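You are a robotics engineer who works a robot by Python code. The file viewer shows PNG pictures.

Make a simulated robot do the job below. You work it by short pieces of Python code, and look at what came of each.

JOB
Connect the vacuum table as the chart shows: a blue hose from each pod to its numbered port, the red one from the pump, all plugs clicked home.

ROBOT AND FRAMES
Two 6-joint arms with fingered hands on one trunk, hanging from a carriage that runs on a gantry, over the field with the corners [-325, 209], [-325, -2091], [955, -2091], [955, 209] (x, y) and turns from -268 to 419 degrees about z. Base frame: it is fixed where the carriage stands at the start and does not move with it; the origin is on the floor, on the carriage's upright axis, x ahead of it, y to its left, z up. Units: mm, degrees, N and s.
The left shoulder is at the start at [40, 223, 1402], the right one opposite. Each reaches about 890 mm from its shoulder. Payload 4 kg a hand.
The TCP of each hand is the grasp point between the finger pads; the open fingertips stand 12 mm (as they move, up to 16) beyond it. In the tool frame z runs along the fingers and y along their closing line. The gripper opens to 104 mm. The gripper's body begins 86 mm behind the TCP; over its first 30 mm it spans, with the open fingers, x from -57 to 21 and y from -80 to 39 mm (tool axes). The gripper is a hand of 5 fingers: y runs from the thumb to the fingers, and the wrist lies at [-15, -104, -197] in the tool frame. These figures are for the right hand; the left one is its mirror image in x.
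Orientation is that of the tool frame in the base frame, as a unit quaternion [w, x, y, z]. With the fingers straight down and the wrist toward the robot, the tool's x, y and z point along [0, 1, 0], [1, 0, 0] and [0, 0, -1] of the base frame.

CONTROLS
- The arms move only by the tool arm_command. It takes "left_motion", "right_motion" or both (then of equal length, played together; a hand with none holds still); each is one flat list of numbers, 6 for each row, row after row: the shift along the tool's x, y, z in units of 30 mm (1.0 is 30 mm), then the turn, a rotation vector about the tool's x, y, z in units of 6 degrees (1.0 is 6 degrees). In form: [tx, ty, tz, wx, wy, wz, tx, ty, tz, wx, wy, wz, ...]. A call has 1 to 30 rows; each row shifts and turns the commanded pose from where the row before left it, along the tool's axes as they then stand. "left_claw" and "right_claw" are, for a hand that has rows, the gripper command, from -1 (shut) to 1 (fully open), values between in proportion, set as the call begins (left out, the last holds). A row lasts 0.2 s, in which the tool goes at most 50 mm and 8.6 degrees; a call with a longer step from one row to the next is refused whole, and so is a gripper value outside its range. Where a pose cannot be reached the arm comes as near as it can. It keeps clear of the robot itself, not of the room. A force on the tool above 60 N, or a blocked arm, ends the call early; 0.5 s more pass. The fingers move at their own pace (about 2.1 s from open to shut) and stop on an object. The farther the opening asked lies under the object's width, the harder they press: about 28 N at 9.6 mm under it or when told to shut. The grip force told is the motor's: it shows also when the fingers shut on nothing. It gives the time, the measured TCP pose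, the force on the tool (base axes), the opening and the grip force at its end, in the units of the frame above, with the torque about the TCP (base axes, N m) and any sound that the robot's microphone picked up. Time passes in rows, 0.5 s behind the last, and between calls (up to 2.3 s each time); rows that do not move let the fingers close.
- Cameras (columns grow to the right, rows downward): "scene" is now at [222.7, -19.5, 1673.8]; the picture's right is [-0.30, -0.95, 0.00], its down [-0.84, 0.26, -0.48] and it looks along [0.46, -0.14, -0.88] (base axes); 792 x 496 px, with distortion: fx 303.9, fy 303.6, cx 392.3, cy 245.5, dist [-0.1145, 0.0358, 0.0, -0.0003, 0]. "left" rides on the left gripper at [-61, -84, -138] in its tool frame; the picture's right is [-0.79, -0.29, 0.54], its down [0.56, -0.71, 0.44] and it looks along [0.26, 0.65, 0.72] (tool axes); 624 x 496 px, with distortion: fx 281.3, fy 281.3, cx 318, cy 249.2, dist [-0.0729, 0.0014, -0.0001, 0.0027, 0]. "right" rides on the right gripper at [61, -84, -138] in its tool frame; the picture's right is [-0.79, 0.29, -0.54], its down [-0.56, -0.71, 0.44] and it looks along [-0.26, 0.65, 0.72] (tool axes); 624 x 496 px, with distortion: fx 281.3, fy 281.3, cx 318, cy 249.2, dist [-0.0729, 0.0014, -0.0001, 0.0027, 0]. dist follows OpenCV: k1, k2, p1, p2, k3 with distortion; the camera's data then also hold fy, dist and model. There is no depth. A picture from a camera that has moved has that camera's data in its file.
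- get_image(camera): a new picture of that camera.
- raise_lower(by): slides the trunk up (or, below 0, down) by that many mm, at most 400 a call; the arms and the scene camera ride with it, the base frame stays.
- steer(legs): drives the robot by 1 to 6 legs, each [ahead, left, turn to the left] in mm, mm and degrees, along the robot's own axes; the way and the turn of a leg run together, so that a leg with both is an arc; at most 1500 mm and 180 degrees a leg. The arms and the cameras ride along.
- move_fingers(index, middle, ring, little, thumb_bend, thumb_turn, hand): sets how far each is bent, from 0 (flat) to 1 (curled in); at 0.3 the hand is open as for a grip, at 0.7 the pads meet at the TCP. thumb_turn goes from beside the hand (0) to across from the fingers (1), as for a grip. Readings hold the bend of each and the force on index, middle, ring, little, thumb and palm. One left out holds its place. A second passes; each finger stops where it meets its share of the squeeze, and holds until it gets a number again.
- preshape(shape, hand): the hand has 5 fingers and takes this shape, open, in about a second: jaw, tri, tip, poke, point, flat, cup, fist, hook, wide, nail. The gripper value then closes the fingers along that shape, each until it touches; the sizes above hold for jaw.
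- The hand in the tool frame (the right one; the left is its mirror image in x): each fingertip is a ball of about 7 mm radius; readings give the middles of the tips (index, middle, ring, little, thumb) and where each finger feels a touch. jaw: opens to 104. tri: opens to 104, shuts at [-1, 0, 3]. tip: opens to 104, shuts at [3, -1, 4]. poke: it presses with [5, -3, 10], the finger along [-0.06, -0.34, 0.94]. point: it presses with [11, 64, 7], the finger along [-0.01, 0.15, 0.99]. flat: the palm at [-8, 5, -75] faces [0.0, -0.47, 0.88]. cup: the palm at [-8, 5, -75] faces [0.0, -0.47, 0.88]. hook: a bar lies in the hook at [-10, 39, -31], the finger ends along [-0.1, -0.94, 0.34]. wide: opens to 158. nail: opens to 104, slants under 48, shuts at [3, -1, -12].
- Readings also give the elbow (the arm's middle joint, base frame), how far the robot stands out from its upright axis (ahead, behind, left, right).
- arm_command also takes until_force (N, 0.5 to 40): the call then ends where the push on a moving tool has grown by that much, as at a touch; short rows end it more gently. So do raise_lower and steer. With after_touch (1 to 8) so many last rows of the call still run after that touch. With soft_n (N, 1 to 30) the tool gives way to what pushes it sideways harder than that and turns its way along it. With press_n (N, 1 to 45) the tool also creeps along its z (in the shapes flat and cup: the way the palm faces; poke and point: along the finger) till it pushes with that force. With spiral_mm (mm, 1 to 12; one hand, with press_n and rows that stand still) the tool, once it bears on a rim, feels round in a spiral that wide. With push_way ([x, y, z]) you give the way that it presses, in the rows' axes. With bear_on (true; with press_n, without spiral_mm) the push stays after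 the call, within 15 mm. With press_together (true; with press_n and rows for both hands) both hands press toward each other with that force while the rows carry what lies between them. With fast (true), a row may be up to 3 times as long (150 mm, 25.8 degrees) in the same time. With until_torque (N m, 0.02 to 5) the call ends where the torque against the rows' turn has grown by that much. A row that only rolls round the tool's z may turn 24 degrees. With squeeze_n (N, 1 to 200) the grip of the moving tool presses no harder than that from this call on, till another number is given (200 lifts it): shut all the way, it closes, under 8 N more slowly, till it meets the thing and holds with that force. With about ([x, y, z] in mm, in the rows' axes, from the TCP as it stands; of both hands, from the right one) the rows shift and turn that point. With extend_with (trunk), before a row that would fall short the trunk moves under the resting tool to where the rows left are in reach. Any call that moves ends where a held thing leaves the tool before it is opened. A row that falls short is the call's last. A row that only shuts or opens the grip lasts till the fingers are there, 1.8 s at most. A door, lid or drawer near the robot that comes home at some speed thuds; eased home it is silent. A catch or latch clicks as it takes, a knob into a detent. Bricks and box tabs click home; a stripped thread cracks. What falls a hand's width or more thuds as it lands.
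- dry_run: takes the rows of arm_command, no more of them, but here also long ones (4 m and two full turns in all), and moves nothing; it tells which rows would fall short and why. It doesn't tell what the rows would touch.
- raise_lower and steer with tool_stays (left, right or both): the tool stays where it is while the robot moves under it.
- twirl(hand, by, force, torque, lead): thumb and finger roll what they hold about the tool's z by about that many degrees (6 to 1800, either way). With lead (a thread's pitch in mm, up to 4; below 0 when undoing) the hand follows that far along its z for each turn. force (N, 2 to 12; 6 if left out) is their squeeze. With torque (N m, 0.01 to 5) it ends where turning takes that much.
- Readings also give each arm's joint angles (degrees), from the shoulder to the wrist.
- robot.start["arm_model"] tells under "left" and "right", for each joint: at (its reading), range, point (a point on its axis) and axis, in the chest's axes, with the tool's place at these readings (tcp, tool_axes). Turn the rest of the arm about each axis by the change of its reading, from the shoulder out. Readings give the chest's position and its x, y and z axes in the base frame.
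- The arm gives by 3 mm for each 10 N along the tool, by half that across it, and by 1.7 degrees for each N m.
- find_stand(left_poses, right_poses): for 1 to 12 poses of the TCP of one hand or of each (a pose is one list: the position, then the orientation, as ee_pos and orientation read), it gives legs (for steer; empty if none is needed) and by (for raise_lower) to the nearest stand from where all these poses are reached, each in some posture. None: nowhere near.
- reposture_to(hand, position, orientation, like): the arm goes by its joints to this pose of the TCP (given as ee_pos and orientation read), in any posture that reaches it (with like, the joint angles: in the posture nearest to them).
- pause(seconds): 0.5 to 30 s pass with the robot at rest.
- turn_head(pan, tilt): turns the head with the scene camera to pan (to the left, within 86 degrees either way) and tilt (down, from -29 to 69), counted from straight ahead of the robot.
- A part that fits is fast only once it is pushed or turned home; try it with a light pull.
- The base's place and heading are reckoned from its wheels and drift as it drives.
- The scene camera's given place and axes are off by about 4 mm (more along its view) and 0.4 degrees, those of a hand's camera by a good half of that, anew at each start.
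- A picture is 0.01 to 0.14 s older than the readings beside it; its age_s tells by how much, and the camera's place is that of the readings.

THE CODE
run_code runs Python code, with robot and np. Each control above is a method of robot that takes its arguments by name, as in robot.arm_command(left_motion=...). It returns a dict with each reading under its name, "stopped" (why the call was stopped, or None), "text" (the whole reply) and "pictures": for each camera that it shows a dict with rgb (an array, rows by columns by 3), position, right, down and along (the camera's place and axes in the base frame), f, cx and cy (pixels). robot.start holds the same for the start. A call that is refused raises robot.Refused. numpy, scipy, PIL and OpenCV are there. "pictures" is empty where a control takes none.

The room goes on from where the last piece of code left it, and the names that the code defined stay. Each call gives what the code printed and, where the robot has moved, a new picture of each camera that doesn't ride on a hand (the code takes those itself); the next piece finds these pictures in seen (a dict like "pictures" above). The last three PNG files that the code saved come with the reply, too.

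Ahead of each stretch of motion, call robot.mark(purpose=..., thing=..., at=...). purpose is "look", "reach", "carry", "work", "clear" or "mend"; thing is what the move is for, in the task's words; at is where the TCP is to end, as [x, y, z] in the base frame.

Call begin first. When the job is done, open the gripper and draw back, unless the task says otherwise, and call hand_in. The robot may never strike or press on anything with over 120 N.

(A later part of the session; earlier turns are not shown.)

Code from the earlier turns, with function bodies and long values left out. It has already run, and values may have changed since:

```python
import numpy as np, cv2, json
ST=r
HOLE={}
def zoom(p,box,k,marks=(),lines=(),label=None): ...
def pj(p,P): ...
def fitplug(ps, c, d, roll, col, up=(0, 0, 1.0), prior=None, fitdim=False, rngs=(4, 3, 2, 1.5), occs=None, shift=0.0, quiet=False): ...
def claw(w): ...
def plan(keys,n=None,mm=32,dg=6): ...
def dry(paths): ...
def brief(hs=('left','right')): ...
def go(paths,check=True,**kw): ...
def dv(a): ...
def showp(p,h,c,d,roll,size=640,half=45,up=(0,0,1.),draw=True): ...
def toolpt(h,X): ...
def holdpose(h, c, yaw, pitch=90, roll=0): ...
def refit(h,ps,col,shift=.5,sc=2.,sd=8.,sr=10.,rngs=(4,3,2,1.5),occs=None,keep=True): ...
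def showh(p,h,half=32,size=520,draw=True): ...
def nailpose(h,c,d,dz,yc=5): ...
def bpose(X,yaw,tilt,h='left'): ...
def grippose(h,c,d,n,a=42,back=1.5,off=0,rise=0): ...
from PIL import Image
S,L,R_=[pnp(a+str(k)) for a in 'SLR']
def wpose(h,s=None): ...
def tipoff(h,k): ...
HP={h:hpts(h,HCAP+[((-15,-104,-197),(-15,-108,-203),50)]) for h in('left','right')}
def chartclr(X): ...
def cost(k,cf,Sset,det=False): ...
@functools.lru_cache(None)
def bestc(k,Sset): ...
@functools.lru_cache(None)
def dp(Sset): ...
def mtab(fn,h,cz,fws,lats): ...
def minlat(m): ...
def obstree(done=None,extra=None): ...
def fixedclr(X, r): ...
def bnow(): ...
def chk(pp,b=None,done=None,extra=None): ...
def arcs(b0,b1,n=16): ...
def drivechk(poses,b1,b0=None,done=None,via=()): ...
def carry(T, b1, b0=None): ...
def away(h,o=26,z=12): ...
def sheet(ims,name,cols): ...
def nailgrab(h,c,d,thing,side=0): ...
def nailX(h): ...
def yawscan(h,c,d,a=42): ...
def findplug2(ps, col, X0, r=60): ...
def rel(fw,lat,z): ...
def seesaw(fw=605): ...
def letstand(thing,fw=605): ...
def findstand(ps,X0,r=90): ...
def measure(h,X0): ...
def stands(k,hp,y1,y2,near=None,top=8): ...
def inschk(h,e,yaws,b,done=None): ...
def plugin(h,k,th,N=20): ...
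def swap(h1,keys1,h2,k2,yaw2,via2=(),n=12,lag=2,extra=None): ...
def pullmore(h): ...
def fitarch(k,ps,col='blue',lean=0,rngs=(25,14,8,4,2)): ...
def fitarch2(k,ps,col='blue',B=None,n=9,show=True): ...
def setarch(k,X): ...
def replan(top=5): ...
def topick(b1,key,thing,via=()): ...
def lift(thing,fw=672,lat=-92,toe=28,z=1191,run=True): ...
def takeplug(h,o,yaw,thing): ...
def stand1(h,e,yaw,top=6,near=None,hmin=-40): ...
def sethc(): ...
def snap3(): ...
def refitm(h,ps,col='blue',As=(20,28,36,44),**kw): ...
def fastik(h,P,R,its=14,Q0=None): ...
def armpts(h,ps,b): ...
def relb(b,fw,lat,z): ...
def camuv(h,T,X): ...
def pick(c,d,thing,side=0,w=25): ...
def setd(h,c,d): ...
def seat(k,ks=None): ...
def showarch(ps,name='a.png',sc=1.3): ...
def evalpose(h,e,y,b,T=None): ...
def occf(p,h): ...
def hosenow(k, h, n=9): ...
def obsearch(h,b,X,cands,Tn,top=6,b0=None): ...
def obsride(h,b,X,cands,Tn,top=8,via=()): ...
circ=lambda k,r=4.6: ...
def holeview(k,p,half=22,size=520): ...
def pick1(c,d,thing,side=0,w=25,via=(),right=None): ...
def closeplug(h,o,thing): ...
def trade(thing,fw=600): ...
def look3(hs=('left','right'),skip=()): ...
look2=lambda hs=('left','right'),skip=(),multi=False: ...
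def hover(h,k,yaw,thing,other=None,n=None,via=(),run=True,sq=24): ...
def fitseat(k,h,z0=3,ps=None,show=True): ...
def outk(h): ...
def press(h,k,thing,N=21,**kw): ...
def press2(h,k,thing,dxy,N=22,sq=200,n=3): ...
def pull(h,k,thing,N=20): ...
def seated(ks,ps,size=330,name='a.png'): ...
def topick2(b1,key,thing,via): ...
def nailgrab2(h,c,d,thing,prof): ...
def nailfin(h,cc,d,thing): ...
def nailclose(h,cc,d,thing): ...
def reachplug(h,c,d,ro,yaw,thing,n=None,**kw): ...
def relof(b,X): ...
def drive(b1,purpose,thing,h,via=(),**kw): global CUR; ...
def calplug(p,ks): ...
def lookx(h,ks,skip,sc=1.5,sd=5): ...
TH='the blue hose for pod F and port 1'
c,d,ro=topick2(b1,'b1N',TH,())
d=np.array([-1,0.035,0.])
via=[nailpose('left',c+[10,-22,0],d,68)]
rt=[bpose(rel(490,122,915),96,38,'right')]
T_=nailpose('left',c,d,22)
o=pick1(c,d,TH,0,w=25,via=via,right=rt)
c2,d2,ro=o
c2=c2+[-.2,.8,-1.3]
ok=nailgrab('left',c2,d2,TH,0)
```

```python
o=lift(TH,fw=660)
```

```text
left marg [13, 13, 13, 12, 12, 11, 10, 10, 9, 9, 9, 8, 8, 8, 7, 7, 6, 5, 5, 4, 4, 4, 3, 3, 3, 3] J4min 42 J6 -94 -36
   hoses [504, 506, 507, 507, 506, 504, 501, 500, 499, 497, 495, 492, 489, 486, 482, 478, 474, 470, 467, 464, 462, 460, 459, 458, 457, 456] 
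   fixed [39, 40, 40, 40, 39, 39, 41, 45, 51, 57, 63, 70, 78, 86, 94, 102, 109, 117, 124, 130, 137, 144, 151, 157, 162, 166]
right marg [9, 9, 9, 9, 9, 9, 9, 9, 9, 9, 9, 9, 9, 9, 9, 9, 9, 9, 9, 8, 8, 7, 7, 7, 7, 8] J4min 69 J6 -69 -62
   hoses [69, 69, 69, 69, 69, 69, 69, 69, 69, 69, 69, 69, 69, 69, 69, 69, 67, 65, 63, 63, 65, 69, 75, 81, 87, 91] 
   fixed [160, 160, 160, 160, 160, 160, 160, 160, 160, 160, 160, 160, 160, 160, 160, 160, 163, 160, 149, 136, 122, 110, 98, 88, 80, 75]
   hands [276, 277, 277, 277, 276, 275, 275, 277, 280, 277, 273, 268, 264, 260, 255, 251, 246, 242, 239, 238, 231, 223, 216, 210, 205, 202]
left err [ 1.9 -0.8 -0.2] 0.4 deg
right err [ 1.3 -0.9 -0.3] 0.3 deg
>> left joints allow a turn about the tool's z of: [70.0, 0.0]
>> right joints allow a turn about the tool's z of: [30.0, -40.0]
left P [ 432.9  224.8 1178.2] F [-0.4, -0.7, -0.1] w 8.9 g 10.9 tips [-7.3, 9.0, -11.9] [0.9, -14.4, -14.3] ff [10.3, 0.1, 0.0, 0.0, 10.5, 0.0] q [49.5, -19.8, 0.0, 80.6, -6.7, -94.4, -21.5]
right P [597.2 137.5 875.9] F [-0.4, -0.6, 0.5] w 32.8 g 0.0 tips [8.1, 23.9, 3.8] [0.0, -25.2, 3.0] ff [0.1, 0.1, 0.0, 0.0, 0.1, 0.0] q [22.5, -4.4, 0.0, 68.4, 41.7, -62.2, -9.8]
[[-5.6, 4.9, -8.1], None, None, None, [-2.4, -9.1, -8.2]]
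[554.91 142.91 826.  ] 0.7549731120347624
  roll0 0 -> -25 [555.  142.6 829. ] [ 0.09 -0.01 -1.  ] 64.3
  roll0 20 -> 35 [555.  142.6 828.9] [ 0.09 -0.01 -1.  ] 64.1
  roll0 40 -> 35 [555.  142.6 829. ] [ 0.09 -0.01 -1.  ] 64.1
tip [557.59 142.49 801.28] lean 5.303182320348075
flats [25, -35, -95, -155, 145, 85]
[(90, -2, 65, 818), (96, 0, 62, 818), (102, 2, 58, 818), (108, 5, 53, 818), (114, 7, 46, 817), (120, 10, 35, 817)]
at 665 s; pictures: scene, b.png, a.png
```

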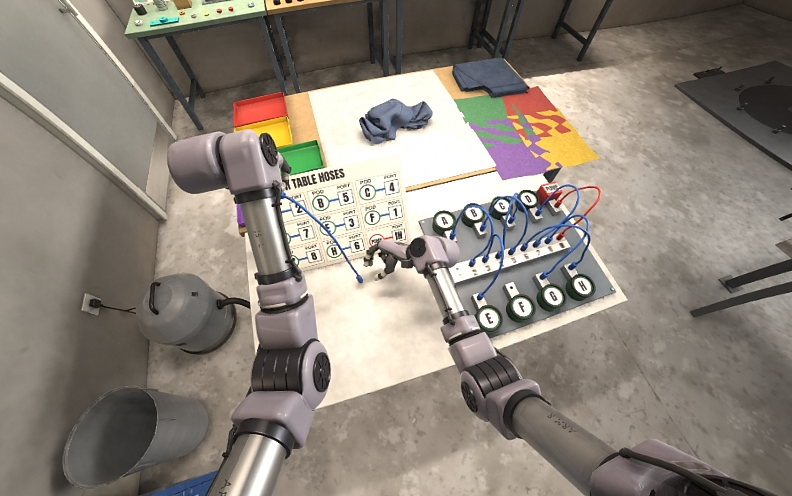

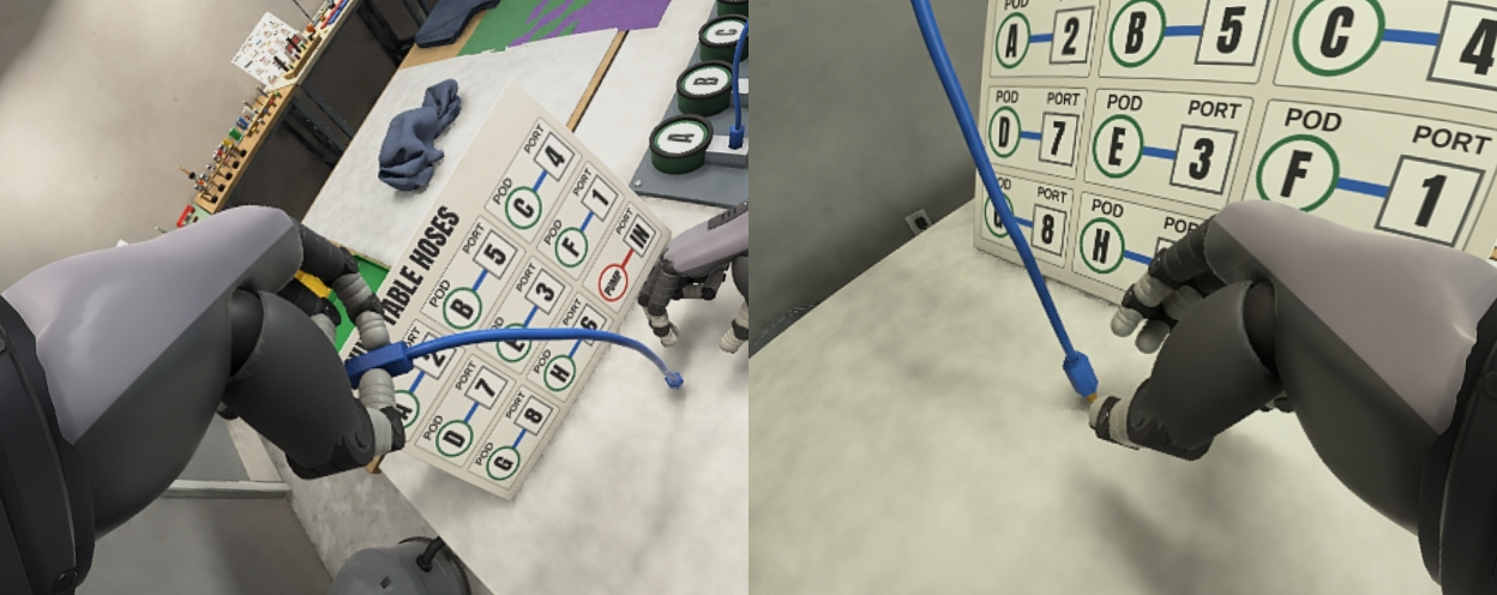

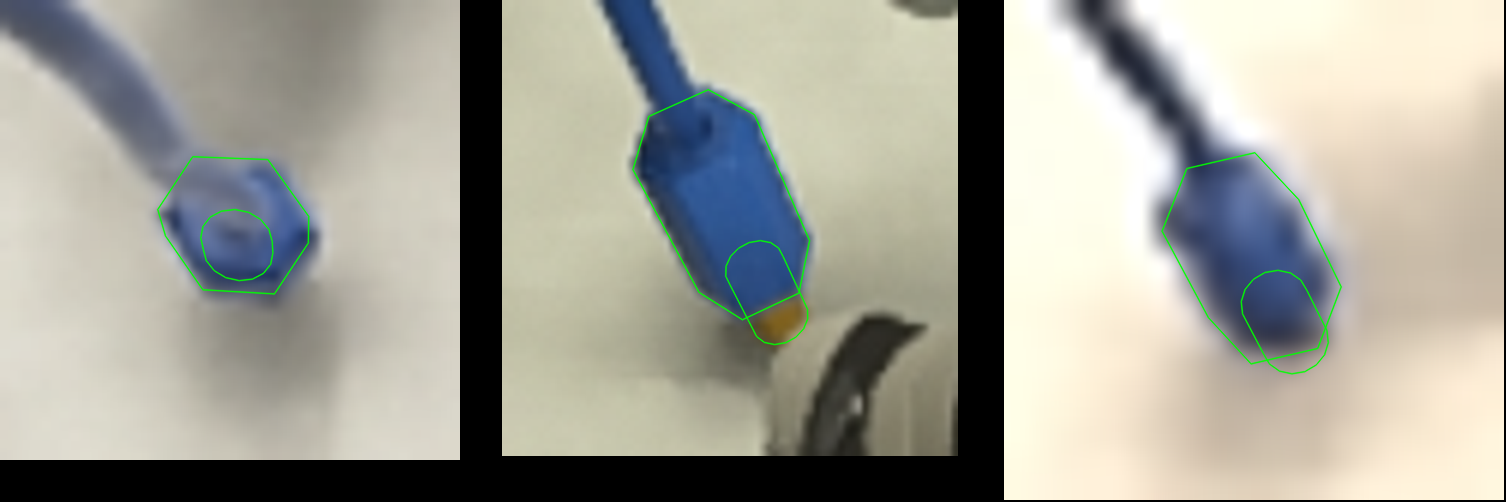

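```python
o2=reachplug('right',*o,104,TH)
if o2 is not None and np.linalg.norm(toolpt('right',o2[0])-[-3.2,-.5,5.9])<5.5:
    im=np.array(Image.open('a.png'));P,R=wpose('right')
    closeplug('right',(o2[0]+R@np.array([1.4,0,1.1]),o2[1],o2[2]),TH);Image.fromarray(im).save('b.png')
```

```text
right marg [8, 8, 7, 6, 5, 4, 3] J4min 57 J6 -61 -54
   hoses [94, 102, 113, 124, 132, 139, 144] 
   fixed [69, 62, 55, 51, 49, 50, 52]
right err [ 0.6 -0.2  1.1] 0.3 deg
>> right joints allow a turn about the tool's z of: [10.0, -30.0]
right P [556.  143.8 836.8] F [-0.4, -0.5, -0.1] w 31.8 g 0.2 tips [7.7, 23.2, 4.0] [-0.8, -24.4, 3.2] ff [0.1, 0.1, 0.1, 0.0, 0.0, 0.0] q [25.7, -10.3, 0.0, 57.3, 32.1, -54.2, -12.0]
c [555.   141.79 829.03] d [ 0.1   0.01 -0.99] roll -23 n [26, 22] sd [0.9 0.8 1.3 0.6 0.6 1.3] rms 0.48 [-0.2  0.2 -0.1  0.1]
c [554.95 141.6  829.07] d [ 0.1   0.   -0.99] roll -24 n [26] sd [0.5 0.6 1.1 0.6 0.6 1.4] rms 0.28 
in tool [-3.1 -0.2  6.2] [-0.65  0.01  0.76] [[7.7, 23.2, 4.0], [-9.7, 22.4, 4.2], [-26.6, -7.2, -56.1], [-42.3, -9.0, -61.4], [-0.8, -24.4, 3.2]]
right err [ 0.5  0.8 -1.3] 0.1 deg
>> right joints allow a turn about the tool's z of: [10.0, -30.0]
right P [554.9 142.9 834.1] F [0.3, -0.7, -0.6] w 7.3 g 17.3 tips [6.4, 9.2, 3.7] [0.1, -11.5, 2.7] ff [7.4, 8.5, 0.0, 0.1, 15.4, 0.0] q [25.6, -10.4, 0.0, 57.1, 32.0, -54.0, -12.0]
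[[6.4, 9.2, 3.7], [-10.0, 10.5, 4.2], [-26.3, -6.1, -59.5], [-41.7, -9.2, -65.6], [0.1, -11.5, 2.7]] [[3.8, 6.0, 1.5], [-8.9, 5.5, 5.3], None, None, [-1.2, -8.2, 2.1]]
right in hand [-2.9 -1.3  6.3] [-0.65  0.01  0.76] [-0.75  0.17 -0.64]
c [555.78 143.42 830.66] d [-0.02 -0.01 -1.  ] roll -0 n [28, 17] sd [0.3 0.4 0.7 0.9 0.6 1. ] rms 0.58 [ 0.2 -0.2  0.4  0.1]
right in hand [-4.3  0.2  3.2] [-0.56  0.02  0.83] [-0.81  0.18 -0.55]
at 668 s; pictures: scene, a.png, b.png
```

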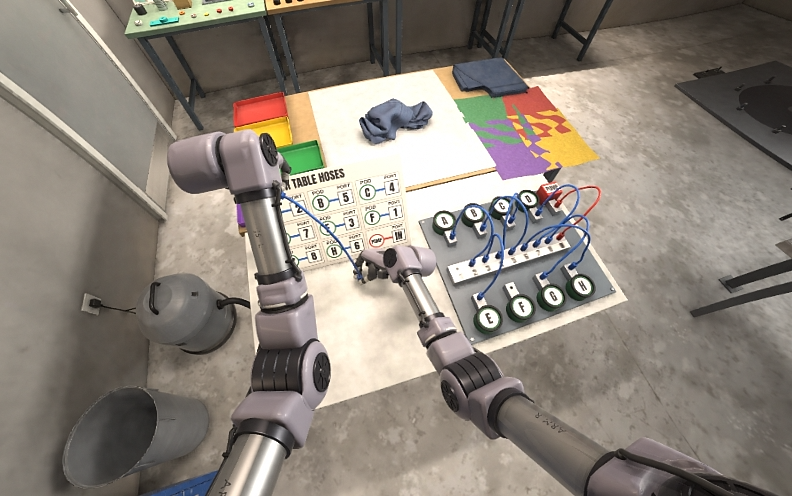

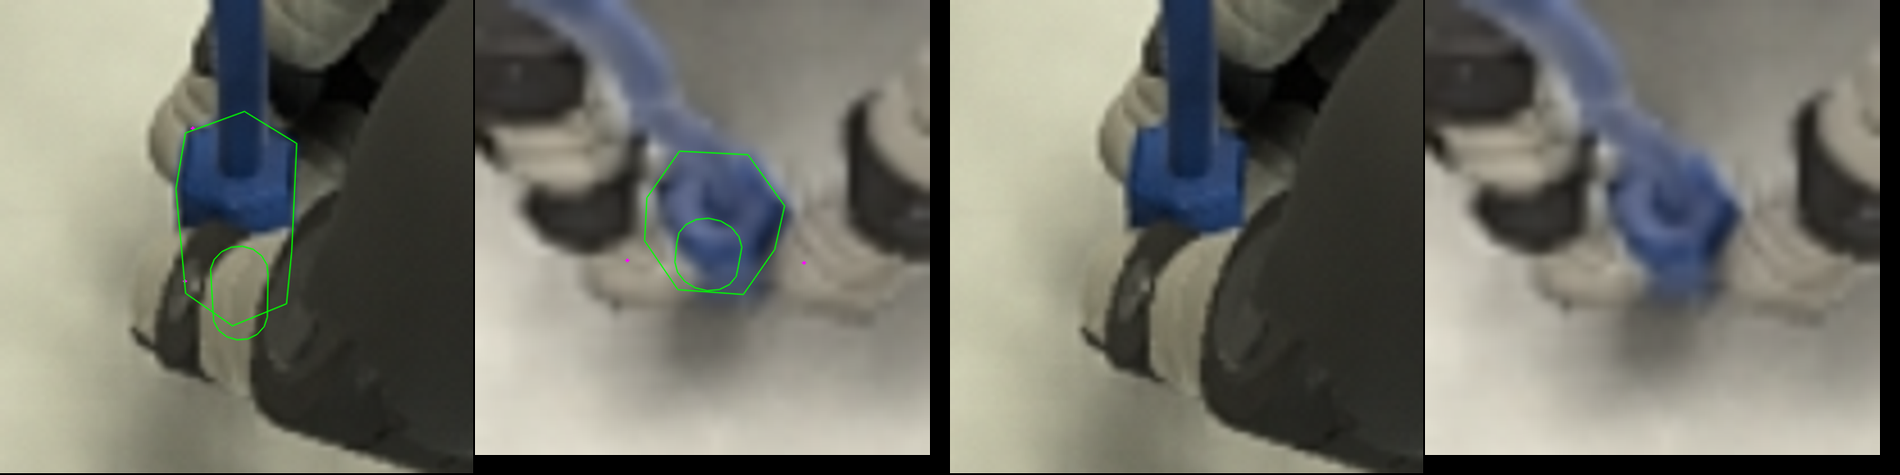

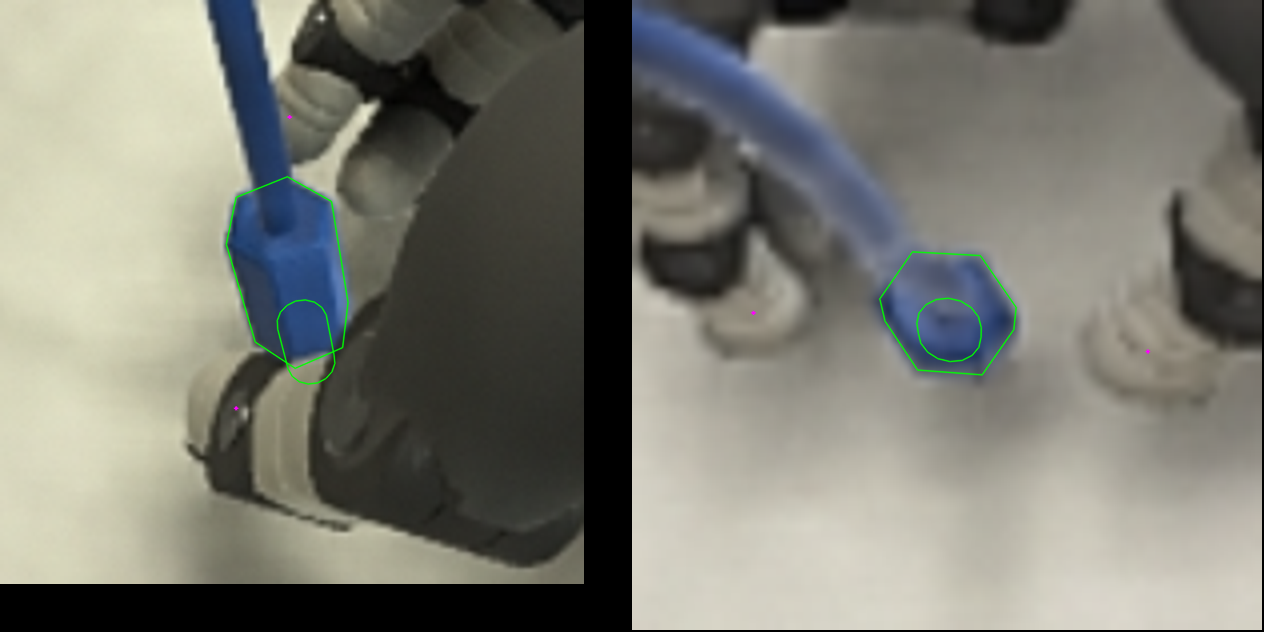

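```python
o=trade(TH,fw=604)
```

```text
left marg [2, 3, 4, 5, 5, 6, 6, 6, 6, 5, 5, 5, 5, 5, 4, 4, 4, 3, 3, 2, 2, 2] J4min 55 J6 -95 -47
   hoses [456, 460, 465, 469, 474, 478, 480, 482, 483, 485, 487, 484, 473, 458, 441, 425, 410, 395, 380, 365, 353, 344] 
   fixed [165, 164, 161, 158, 154, 150, 146, 140, 131, 121, 110, 99, 89, 80, 71, 63, 56, 51, 46, 43, 40, 38]
right marg [3, 2, 2, 2, 2, 1, 1, 1, 2, 3, 4, 3, 3, 3, 2, 2, 2, 1, 1, 1, 1, 1] J4min 59 J6 -91 -55
   hoses [144, 143, 142, 142, 142, 144, 148, 151, 155, 159, 154, 159, 170, 183, 198, 211, 224, 235, 246, 255, 262, 267] 
   fixed [55, 58, 61, 66, 70, 76, 82, 87, 92, 96, 100, 105, 111, 116, 122, 127, 131, 135, 139, 142, 144, 146]
   hands [161, 165, 169, 175, 181, 182, 183, 185, 191, 197, 200, 200, 204, 202, 196, 190, 186, 180, 173, 167, 162, 157]
left err [-0.8  0.3 -0.2] 0.2 deg
right err [-1.1 -2.1  0.7] 0.1 deg
>> left joints allow a turn about the tool's z of: [30.0, -10.0]
>> right joints allow a turn about the tool's z of: [0.0, -90.0]
left P [495.8 158.1 825.6] F [0.0, 0.3, 0.9] w 7.9 g 11.0 tips [-7.3, 9.0, -11.9] [-1.3, -13.7, -13.3] ff [10.7, 0.1, 0.1, 0.0, 10.6, 0.1] q [26.0, -11.6, 0.0, 54.5, 27.2, -47.0, -8.9]
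right P [ 637.6  207.4 1127.7] F [-0.5, 0.6, -1.7] w 6.0 g 17.3 tips [5.8, 7.0, 3.7] [-1.3, -11.9, 3.3] ff [8.6, 10.6, 0.0, 0.0, 15.6, 0.0] q [42.7, -19.1, 0.0, 83.6, -9.3, -91.4, -14.7]
left err [-1.2 -0.1 -2.1] 0.3 deg
>> left joints allow a turn about the tool's z of: [30.0, -30.0]
left P [472.8 155.  858.1] F [0.8, 0.4, -0.5] w 40.6 g 0.1 tips [-7.8, 27.2, -11.7] [-0.7, -29.6, -13.2] ff [0.0, 0.0, 0.0, 0.0, 0.0, 0.0] q [25.4, -7.2, 0.0, 61.6, 36.7, -56.5, -9.9]
[[5.8, 7.0, 3.7], [-10.0, 10.5, 4.2], [-25.9, -3.2, -65.5], [-42.5, -7.3, -70.1], [0.4, -12.3, 2.9]] [[4.1, 3.7, 2.1], [-9.1, 5.3, 3.1], None, None, [-1.3, -6.6, 2.3]] 16.9
[515.88 179.88 832.  ] 0.8299986204453623
  roll0 0 -> 13 [516.8 179.9 829. ] [ 0.02 -0.01 -1.  ] 68.2
  roll0 20 -> 13 [516.8 179.9 829.1] [ 0.02 -0.01 -1.  ] 68.9
  roll0 40 -> 13 [516.8 179.9 829.1] [ 0.02 -0.01 -1.  ] 69.2
tip [517.22 179.61 801.33] lean 1.1189470295738577
flats [-13, -73, -133, 167, 107, 47]
[(78, 9, 35, 817), (84, 5, 44, 817), (90, 2, 49, 817), (96, 0, 53, 817), (102, -3, 55, 817)]
at 677 s; pictures: scene, b.png, a.png
```

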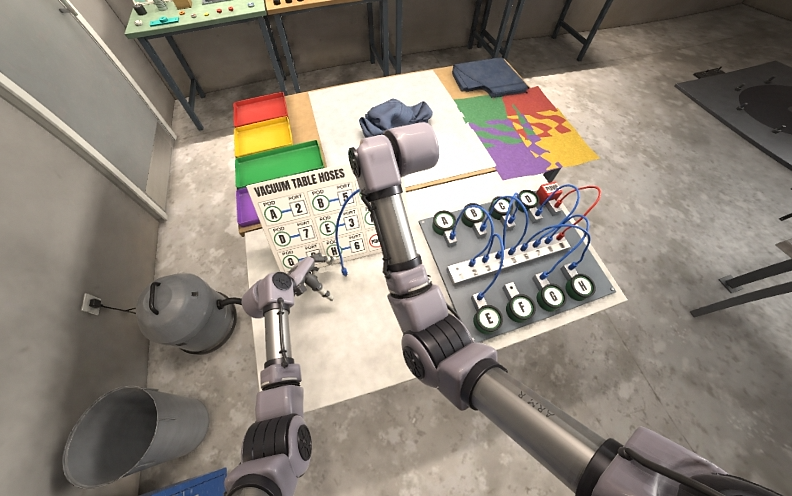

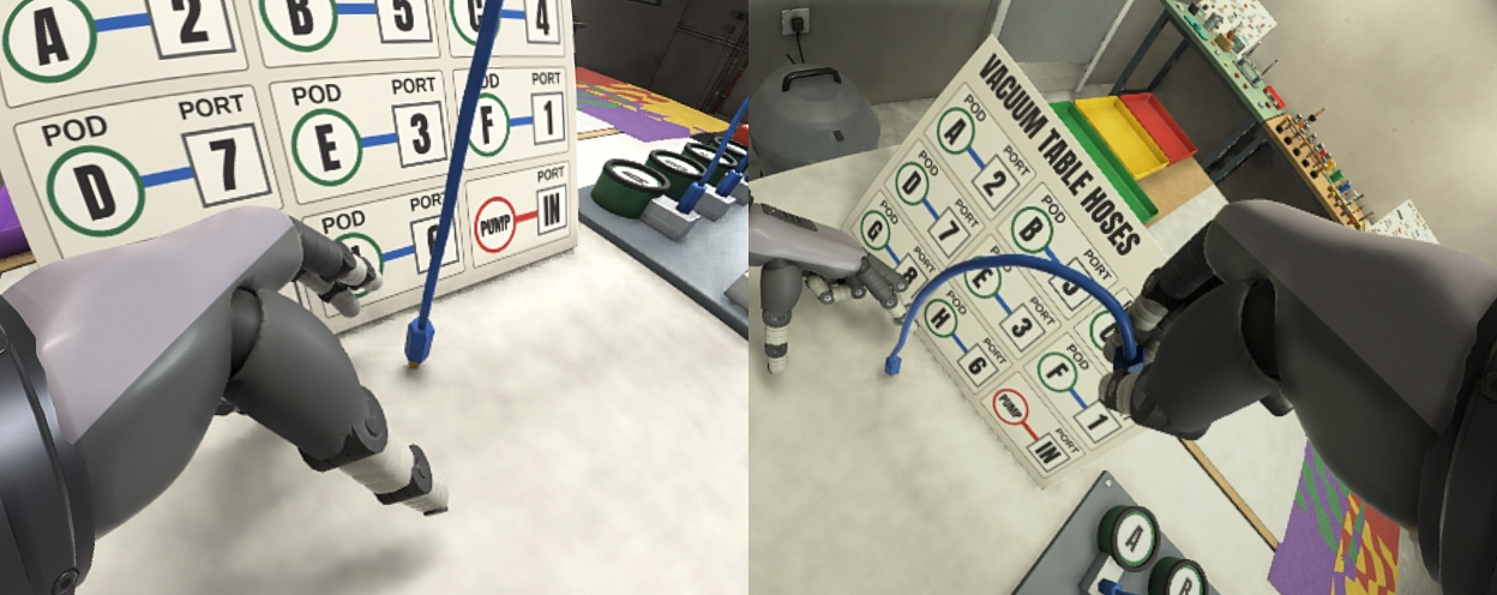

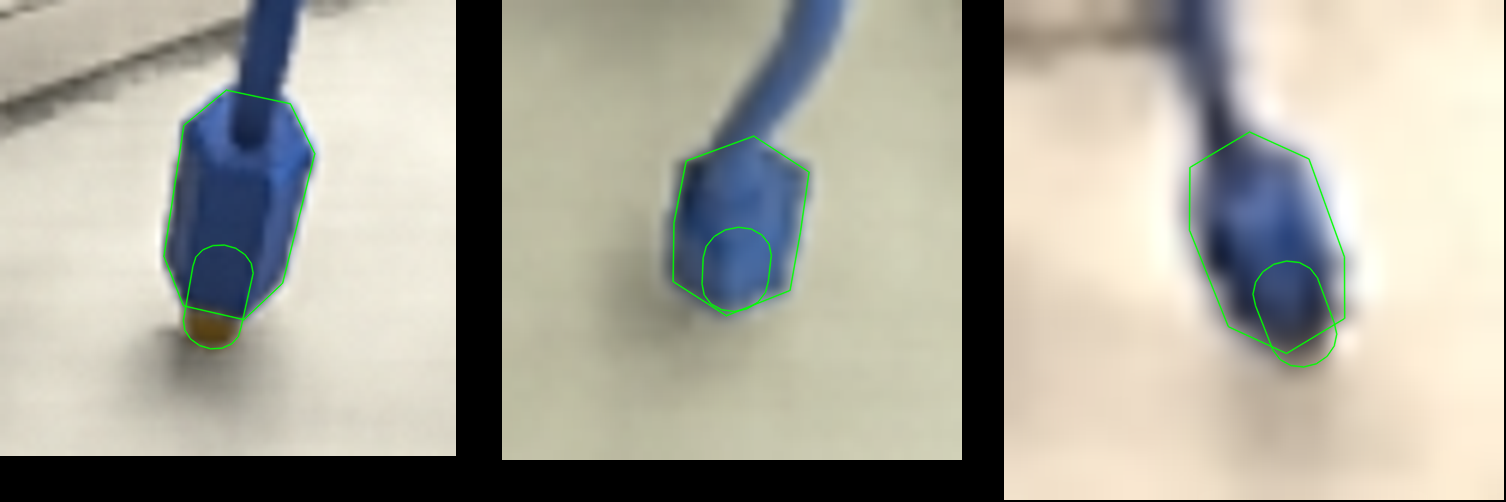

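```python
c,d,ro=o;yw=89;nn=dv(yw);g=grippose('left',c,d,nn,a=40,back=2.5);ks=[grippose('left',c,d,nn,a=40,back=2.5,off=24,rise=6),g]
pp=plan({'left':ks},n=8);chk(pp)
print(ST['left_fingertips'])
X0,r0=HP['left'];i=np.argsort(-X0[:,1])[:8];print(np.c_[X0[i],r0[i]].round(0))
for j,(P,R) in enumerate(pp['left']):
    w=max(32,104-50*(.2*(j+1)));tips=np.array([[-9,w/2+7,3],[10,w/2+7,3.],[-10,42+w*.25,-25],[10,42+w*.25,-25]])
    print(j,P.round(0),round(w),(chartclr(P+tips@R.T)-8).round(0))
```

```text
left marg [6, 7, 6, 6, 5, 4, 3, 3] J4min 49 J6 -55 -40
   hoses [364, 363, 360, 355, 350, 342, 332, 326] 
   fixed [48, 41, 34, 28, 25, 24, 23, 23]
[[-11.4, 58.2, 3.1], [10.6, 55.3, 5.3], [26.4, -7.1, -54.7], [42.3, -10.0, -62.4], [-0.2, -59.1, 2.3]]
[[ 10.  37. -35.   9.]
 [ 10.  37. -35.  10.]
 [ 10.  36. -42.  10.]
 [ 10.  36. -50.  10.]
 [ 10.  36. -58.  10.]
 [ 10.  35. -65.  10.]
 [ 10.  34. -72.  10.]
 [ -9.  34. -34.  10.]]
0 [475. 161. 858.] 94 [33. 25. 32. 23.]
1 [477. 167. 854.] 84 [30. 22. 26. 18.]
2 [480. 174. 850.] 74 [26. 18. 20. 13.]
3 [485. 179. 845.] 64 [23. 16. 16.  9.]
4 [491. 181. 842.] 54 [23. 17. 14.  8.]
5 [499. 181. 839.] 44 [26. 20. 15.  9.]
6 [509. 181. 837.] 34 [30. 24. 17. 10.]
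7 [515. 181. 836.] 32 [31. 24. 17. 10.]
at 677 s; pictures: none, as the robot has not moved
```

```python
ks=[(ks[0][0]+[0,-12,0],ks[0][1]),g];pp=plan({'left':ks},n=9);chk(pp)
robot.mark(purpose='reach',thing=TH,at=g[0].round(0).tolist())
r=go(pp,left_claw=claw(31));h='left'
if r and not r['stopped']:
    snap3();own,oth=L,R_
    c2,d2,ro2=fitplug([own,oth],c,d,ro,'blue',up=(1,0,0),prior=lambda a,b,r:np.r_[(a-c)/2,(b-d)/np.radians(2),(r-ro)/5],occs=[occf(own,h),None],shift=1.5)
    c2,d2,ro2=fitplug([own],c2,d2,ro2,'blue',up=(1,0,0),prior=lambda a,b,r:np.r_[(a-c2)/1.5,(b-d2)/np.radians(.7),(r-ro2)/3],occs=[occf(own,h)],rngs=(2,1.5))
    print('in tool',toolpt(h,c2).round(1),wpose(h)[1].T@d2)
    sheet([showp(own,h,c2,d2,ro2,up=(1,0,0)),showp(oth,h,c2,d2,ro2,up=(1,0,0),half=70)],'b.png',2)
    if np.linalg.norm(toolpt(h,c2)-[3.2,-.5,5.9])<5.5:
        P,R=wpose(h);closeplug(h,(c2+R@np.array([-.5,0,.4]),d2,ro2),TH)
```

```text
left marg [6, 6, 5, 5, 4, 3, 3, 3, 3] J4min 49 J6 -55 -40
   hoses [364, 363, 361, 357, 352, 347, 338, 331, 326] 
   fixed [51, 49, 46, 42, 38, 33, 29, 25, 23]
left err [ 2.  -1.5  0.9] 0.2 deg
>> left joints allow a turn about the tool's z of: [20.0, -10.0]
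left P [517.4 179.5 836.7] F [-0.6, 0.3, 0.8] w 30.2 g 0.1 tips [-6.9, 21.9, 3.7] [0.0, -23.6, 3.0] ff [0.0, 0.0, 0.1, 0.1, 0.0, 0.0] q [28.4, -11.6, 0.0, 49.5, 34.0, -40.6, -3.5]
c [515.71 179.56 830.09] d [ 0.01 -0.02 -1.  ] roll 15 n [25, 20] sd [0.8 0.9 1.2 0.6 0.5 1.2] rms 0.39 [-0.6 -0.   0.3  0.2]
c [515.24 179.45 830.45] d [ 0.01 -0.02 -1.  ] roll 15 n [25] sd [0.4 0.6 1.  0.7 0.5 1.3] rms 0.35 
in tool [ 4.1 -0.   4.4] [ 0.65 -0.01  0.76]
left err [-0.2  0.7  0.6] 0.0 deg
>> left joints allow a turn about the tool's z of: [20.0, -10.0]
left P [513.9 180.7 837.3] F [1.1, 0.0, 0.6] w 10.0 g 13.1 tips [-6.3, 9.9, 3.7] [-1.3, -12.6, 2.0] ff [4.2, 6.7, 0.0, 0.0, 10.6, 0.0] q [28.4, -11.5, 0.0, 49.6, 34.0, -40.7, -3.5]
[[-6.3, 9.9, 3.7], [9.8, 11.4, 4.3], [26.2, -6.8, -57.6], [41.3, -8.7, -63.6], [-1.3, -12.6, 2.0]] [[-3.4, 6.3, 0.6], [8.0, 5.9, 4.8], None, None, [1.5, -6.7, 2.2]]
left in hand [ 3.2 -0.7  5.1] [ 0.65 -0.01  0.76] [-0.74 -0.24  0.63]
c [515.24 179.79 830.97] d [ 0.1  -0.11 -0.99] roll -4 n [31, 16] sd [0.3 0.5 0.7 1.  0.5 1. ] rms 0.48 [-0.2 -0.1  0.1  0.4]
left in hand [ 3.3 -0.4  4.3] [ 0.57 -0.1   0.81] [-0.82 -0.15  0.56]
at 681 s; pictures: scene, b.png, a.png
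```

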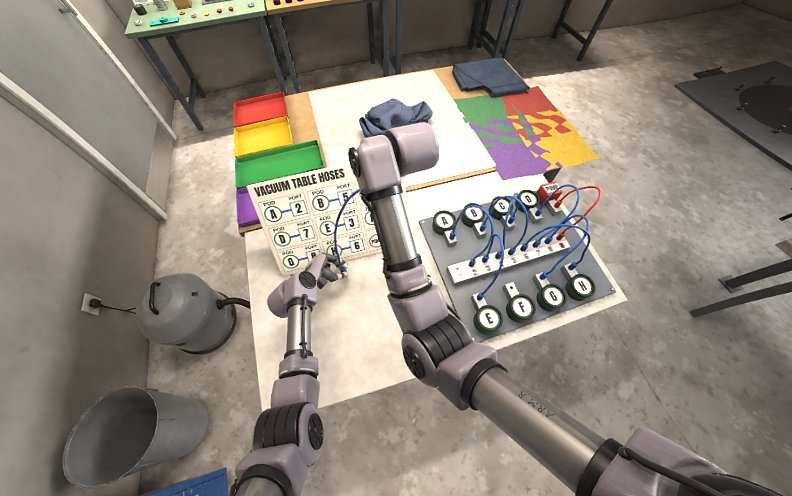

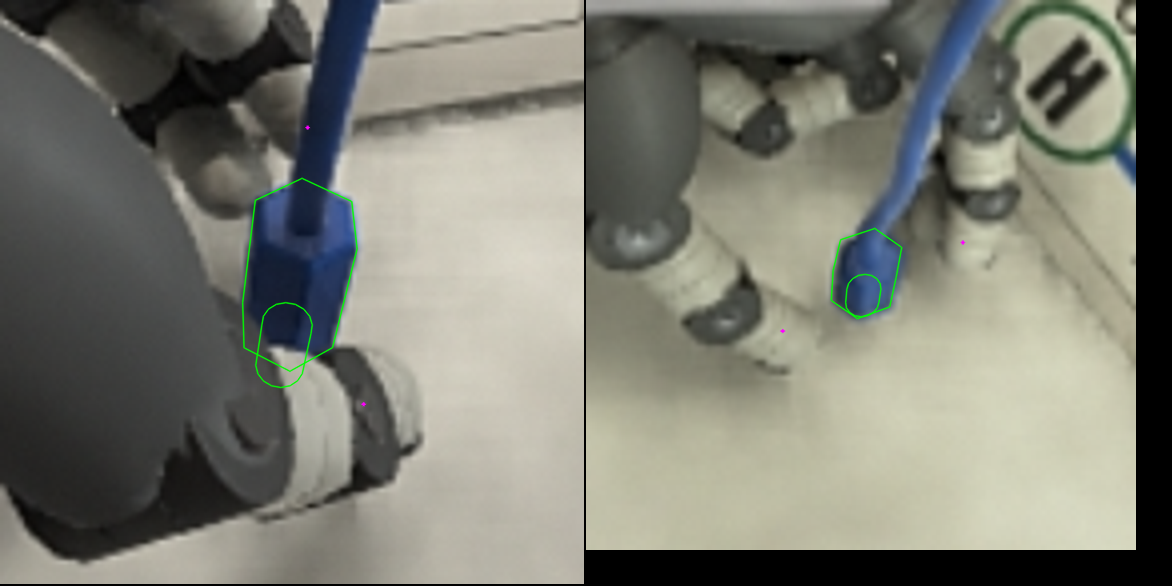

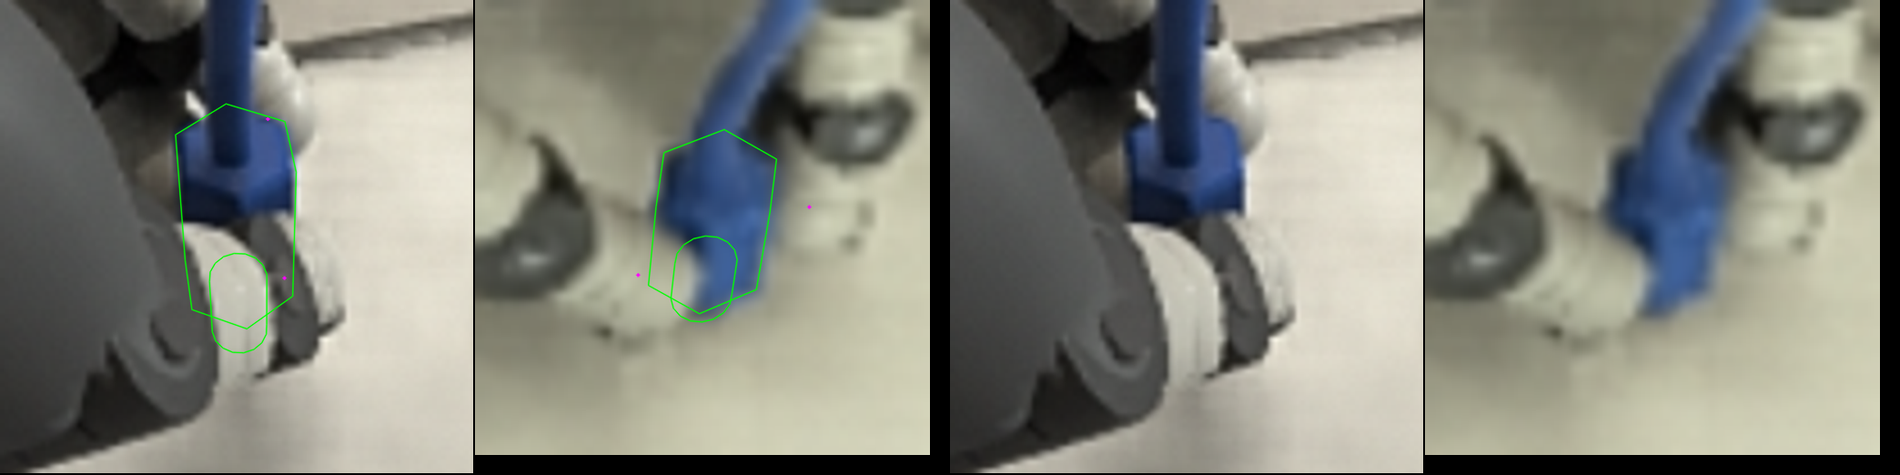

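```python
T=obstree();cz=bnow()[3]
refit('right',[R_],'blue',occs=[occf(R_,'right')],shift=.3,sc=2,sd=6,sr=20)
sheet([showh(R_,'right',size=500),showh(R_,'right',size=500,draw=False)],'a.png',2)
for y1,y2 in((45,60),(45,45),(35,45),(30,30)):
    print(y1,y2);stands('F','right',y1,y2,top=4)
```

```text
c [ 643.02  210.73 1122.31] d [ 0.56  0.2  -0.81] roll 1 n [27] sd [0.6 1.2 1.3 4.7 1.3 1.6] rms 0.80 
right in hand [-6.2  0.8  3.7] [-0.56  0.01  0.83] [-0.82  0.16 -0.56]
45 60
(510, -505, 55) 5.6 2.4 174
(495, -490, 50) 4.6 2.1 181
(495, -475, 50) 4.1 1.6 169
(480, -475, 50) 3.8 1.3 180
45 45
(480, -445, 50) 6.5 4.2 168
(480, -460, 50) 6.5 4.3 172
(465, -445, 50) 6.5 4.1 183
(465, -430, 45) 5.7 3.4 198
35 45
(435, -430, 45) 5.2 3.0 228
(435, -415, 45) 4.8 2.5 230
(420, -415, 45) 4.7 2.5 245
(420, -400, 40) 4.7 2.4 264
30 30
(390, -355, 40) 6.3 3.9 310
(375, -340, 35) 7.0 4.5 346
(405, -355, 40) 5.3 2.7 298
(375, -325, 35) 5.1 2.9 355
at 681 s; pictures: a.png
```

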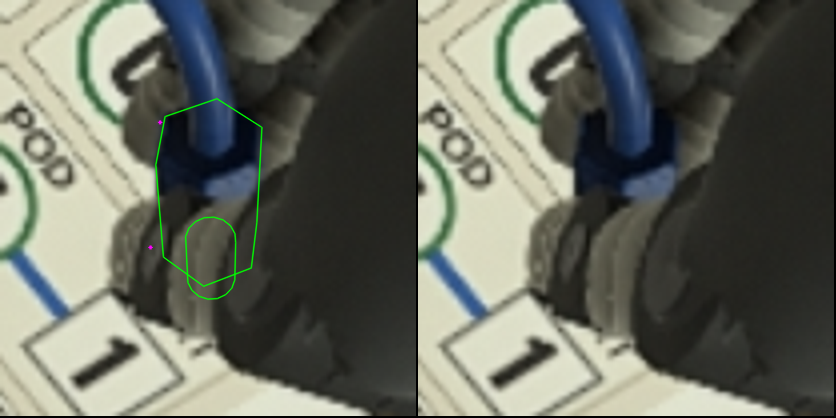

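```python
b1=(480.,-452.,50.,cz);y1=46;yF=42
inschk('left','1',(38,46,54),b1);inschk('right','F',(30,36,42,48),b1)
TL=holdpose('left',HOLE['1']*[1,1,0]-dv(50)*22+dv(140)*8+[0,0,903],y1,90);TR=holdpose('right',relb(b1,648,124,1128),50+24,57)
kL=[carry(TL,b1)];kR=[carry(TR,b1)];print(wpose('left')[0],kL[0][0],wpose('right')[0],kR[0][0],TR[0])
pp=plan({'left':kL,'right':kR},n=5);chk(pp);drivechk({'left':kL[0],'right':kR[0]},b1);print(dry(pp),camuv('right',TR,HOLE['1']+[0,0,25]))
```

```text
left 1 [(38, 'm10', 'J4 46', 'h13', 'f74'), (46, 'm6', 'J4 53', 'h15', 'f83'), (54, 'm2', 'J4 57', 'h15', 'f85')]
right F [(30, 'm0', 'J4 58', 'h44', 'f12'), (36, 'm2', 'J4 58', 'h38', 'f15'), (42, 'm4', 'J4 56', 'h33', 'f14'), (48, 'm7', 'J4 54', 'h28', 'f13')]
[514.91 180.22 836.41] [450.66 181.85 908.46] [ 637.31  207.97 1125.84] [ 645.52  206.96 1131.88] [ 985.47  -34.27 1131.88]
left marg [3, 3, 3, 4, 4] J4min 54 J6 -54 -43
   hoses [335, 349, 367, 382, 392] 
   fixed [29, 38, 48, 56, 62]
right marg [1, 2, 3, 4, 4] J4min 84 J6 -94 -92
   hoses [267, 266, 264, 260, 257] 
   fixed [147, 148, 149, 150, 150]
   hands [160, 170, 182, 193, 200]
drive x max 527 y max -438
left drive hoses [392, 361, 331, 300, 270, 241, 212, 184, 158, 134, 112, 96, 72, 46] 
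   fixed [62, 60, 59, 60, 63, 66, 70, 75, 81, 89, 97, 108, 118, 120]
right drive hoses [257, 235, 208, 182, 158, 136, 120, 109, 99, 92, 92, 98, 112, 131] 
   fixed [150, 158, 168, 180, 193, 213, 234, 258, 285, 287, 281, 274, 269, 268]
(True, ['every row is in reach']) (126, 252, 'dist', 449)
at 681 s; pictures: scene
```

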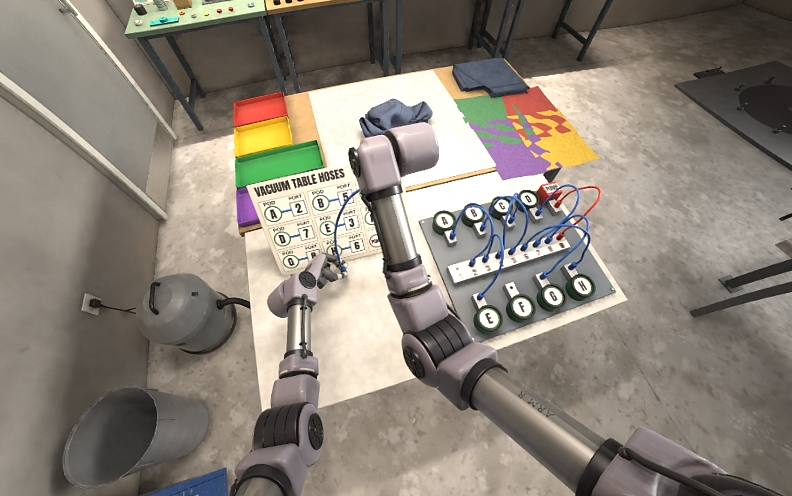

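```python
TR=holdpose('right',relb(b1,648,118,1100),50+24,58);kR=[carry(TR,b1)]
pp=plan({'left':kL,'right':kR},n=5);chk(pp);drivechk({'left':kL[0],'right':kR[0]},b1)
robot.mark(purpose='carry',thing=TH,at=kL[0][0].round(0).tolist())
r=go(pp)
if r and not r['stopped'] and ST['left_gripper_width']>4 and ST['right_gripper_width']>3:
    r=drive(b1,'carry',TH,'left');print(r['stopped']);brief()
    look3(['left'],skip=());print(tipoff('left','1'))
```

```text
left marg [3, 3, 3, 4, 4] J4min 54 J6 -54 -43
   hoses [335, 349, 367, 382, 392] 
   fixed [29, 38, 48, 56, 62]
right marg [1, 1, 2, 3, 3] J4min 83 J6 -91 -91
   hoses [265, 261, 256, 252, 250] 
   fixed [145, 143, 140, 138, 136]
   hands [159, 168, 180, 190, 197]
drive x max 527 y max -438
left drive hoses [392, 361, 331, 300, 270, 241, 212, 184, 158, 134, 112, 96, 72, 46] 
   fixed [62, 60, 59, 60, 63, 66, 70, 75, 81, 89, 97, 108, 118, 120]
right drive hoses [250, 222, 196, 171, 145, 122, 102, 88, 77, 65, 64, 70, 86, 108] 
   fixed [136, 144, 153, 164, 178, 197, 218, 242, 264, 262, 256, 247, 242, 240]
left err [-1.4  0.8 -1.1] 0.4 deg
right err [-1.7 -0.   0.6] 0.5 deg
>> left joints allow a turn about the tool's z of: [60.0, -20.0]
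>> right joints allow a turn about the tool's z of: [10.0, -80.0]
left P [449.3 182.6 907.4] F [-0.3, -0.5, -0.2] w 8.5 g 16.9 tips [-5.9, 9.2, 3.5] [0.2, -11.6, 2.7] ff [5.6, 9.2, 0.0, 0.0, 14.3, 0.1] q [22.1, -7.9, 0.0, 73.7, 28.5, -54.3, -1.1]
right P [ 637.9  206.9 1104.6] F [1.4, 1.2, -0.3] w 6.1 g 16.6 tips [5.8, 7.0, 3.7] [0.4, -12.3, 2.9] ff [7.5, 10.4, 0.0, 0.0, 15.2, 0.0] q [41.4, -15.6, 0.0, 83.3, -0.5, -91.0, -16.2]
[ 479.4 -451.    50.7 1390.2]
None
left P [812.9  76.7 908.4] F [0.6, 0.7, -0.1] w 8.5 g 17.8 tips [-5.9, 9.2, 3.5] [0.2, -11.6, 2.7] ff [5.3, 9.7, 0.0, 0.0, 14.6, 0.1] q [21.9, -7.8, 0.0, 73.8, 28.8, -54.0, -1.4]
right P [ 976.   -24.6 1104.8] F [0.9, -0.8, -0.6] w 6.0 g 17.2 tips [5.8, 7.0, 3.7] [0.5, -12.2, 1.4] ff [7.2, 10.4, 0.1, 0.0, 14.9, 0.0] q [41.6, -15.5, 0.0, 83.1, -0.3, -91.3, -15.9]
S233 n [ 0.02  0.04  0.09 -0.01  0.01 -0.02] {'1': 0.1, 'F': 0.1}
L233 n [-0.14  0.43  0.04 -0.05 -0.02  0.03] {'F': 0.0}
R233 n [ 0.28 -0.1   0.35  0.05  0.05 -0.06] {'1': 0.0, 'F': 0.1}
c [814.07  78.83 902.5 ] d [ 0.03  0.03 -1.  ] roll 1 n [29, 15] sd [0.3 0.3 0.4 0.9 0.7 1. ] rms 0.67 [-0.   0.   0.1  0. ]
left in hand [4.2 0.1 4. ] [ 0.57 -0.06  0.82] [-0.81 -0.17  0.56]
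(array([-25.6,  -4.3,  34.3]), array([ 0.03,  0.03, -1.  ]))
at 685 s; pictures: scene, a.png, b.png
```

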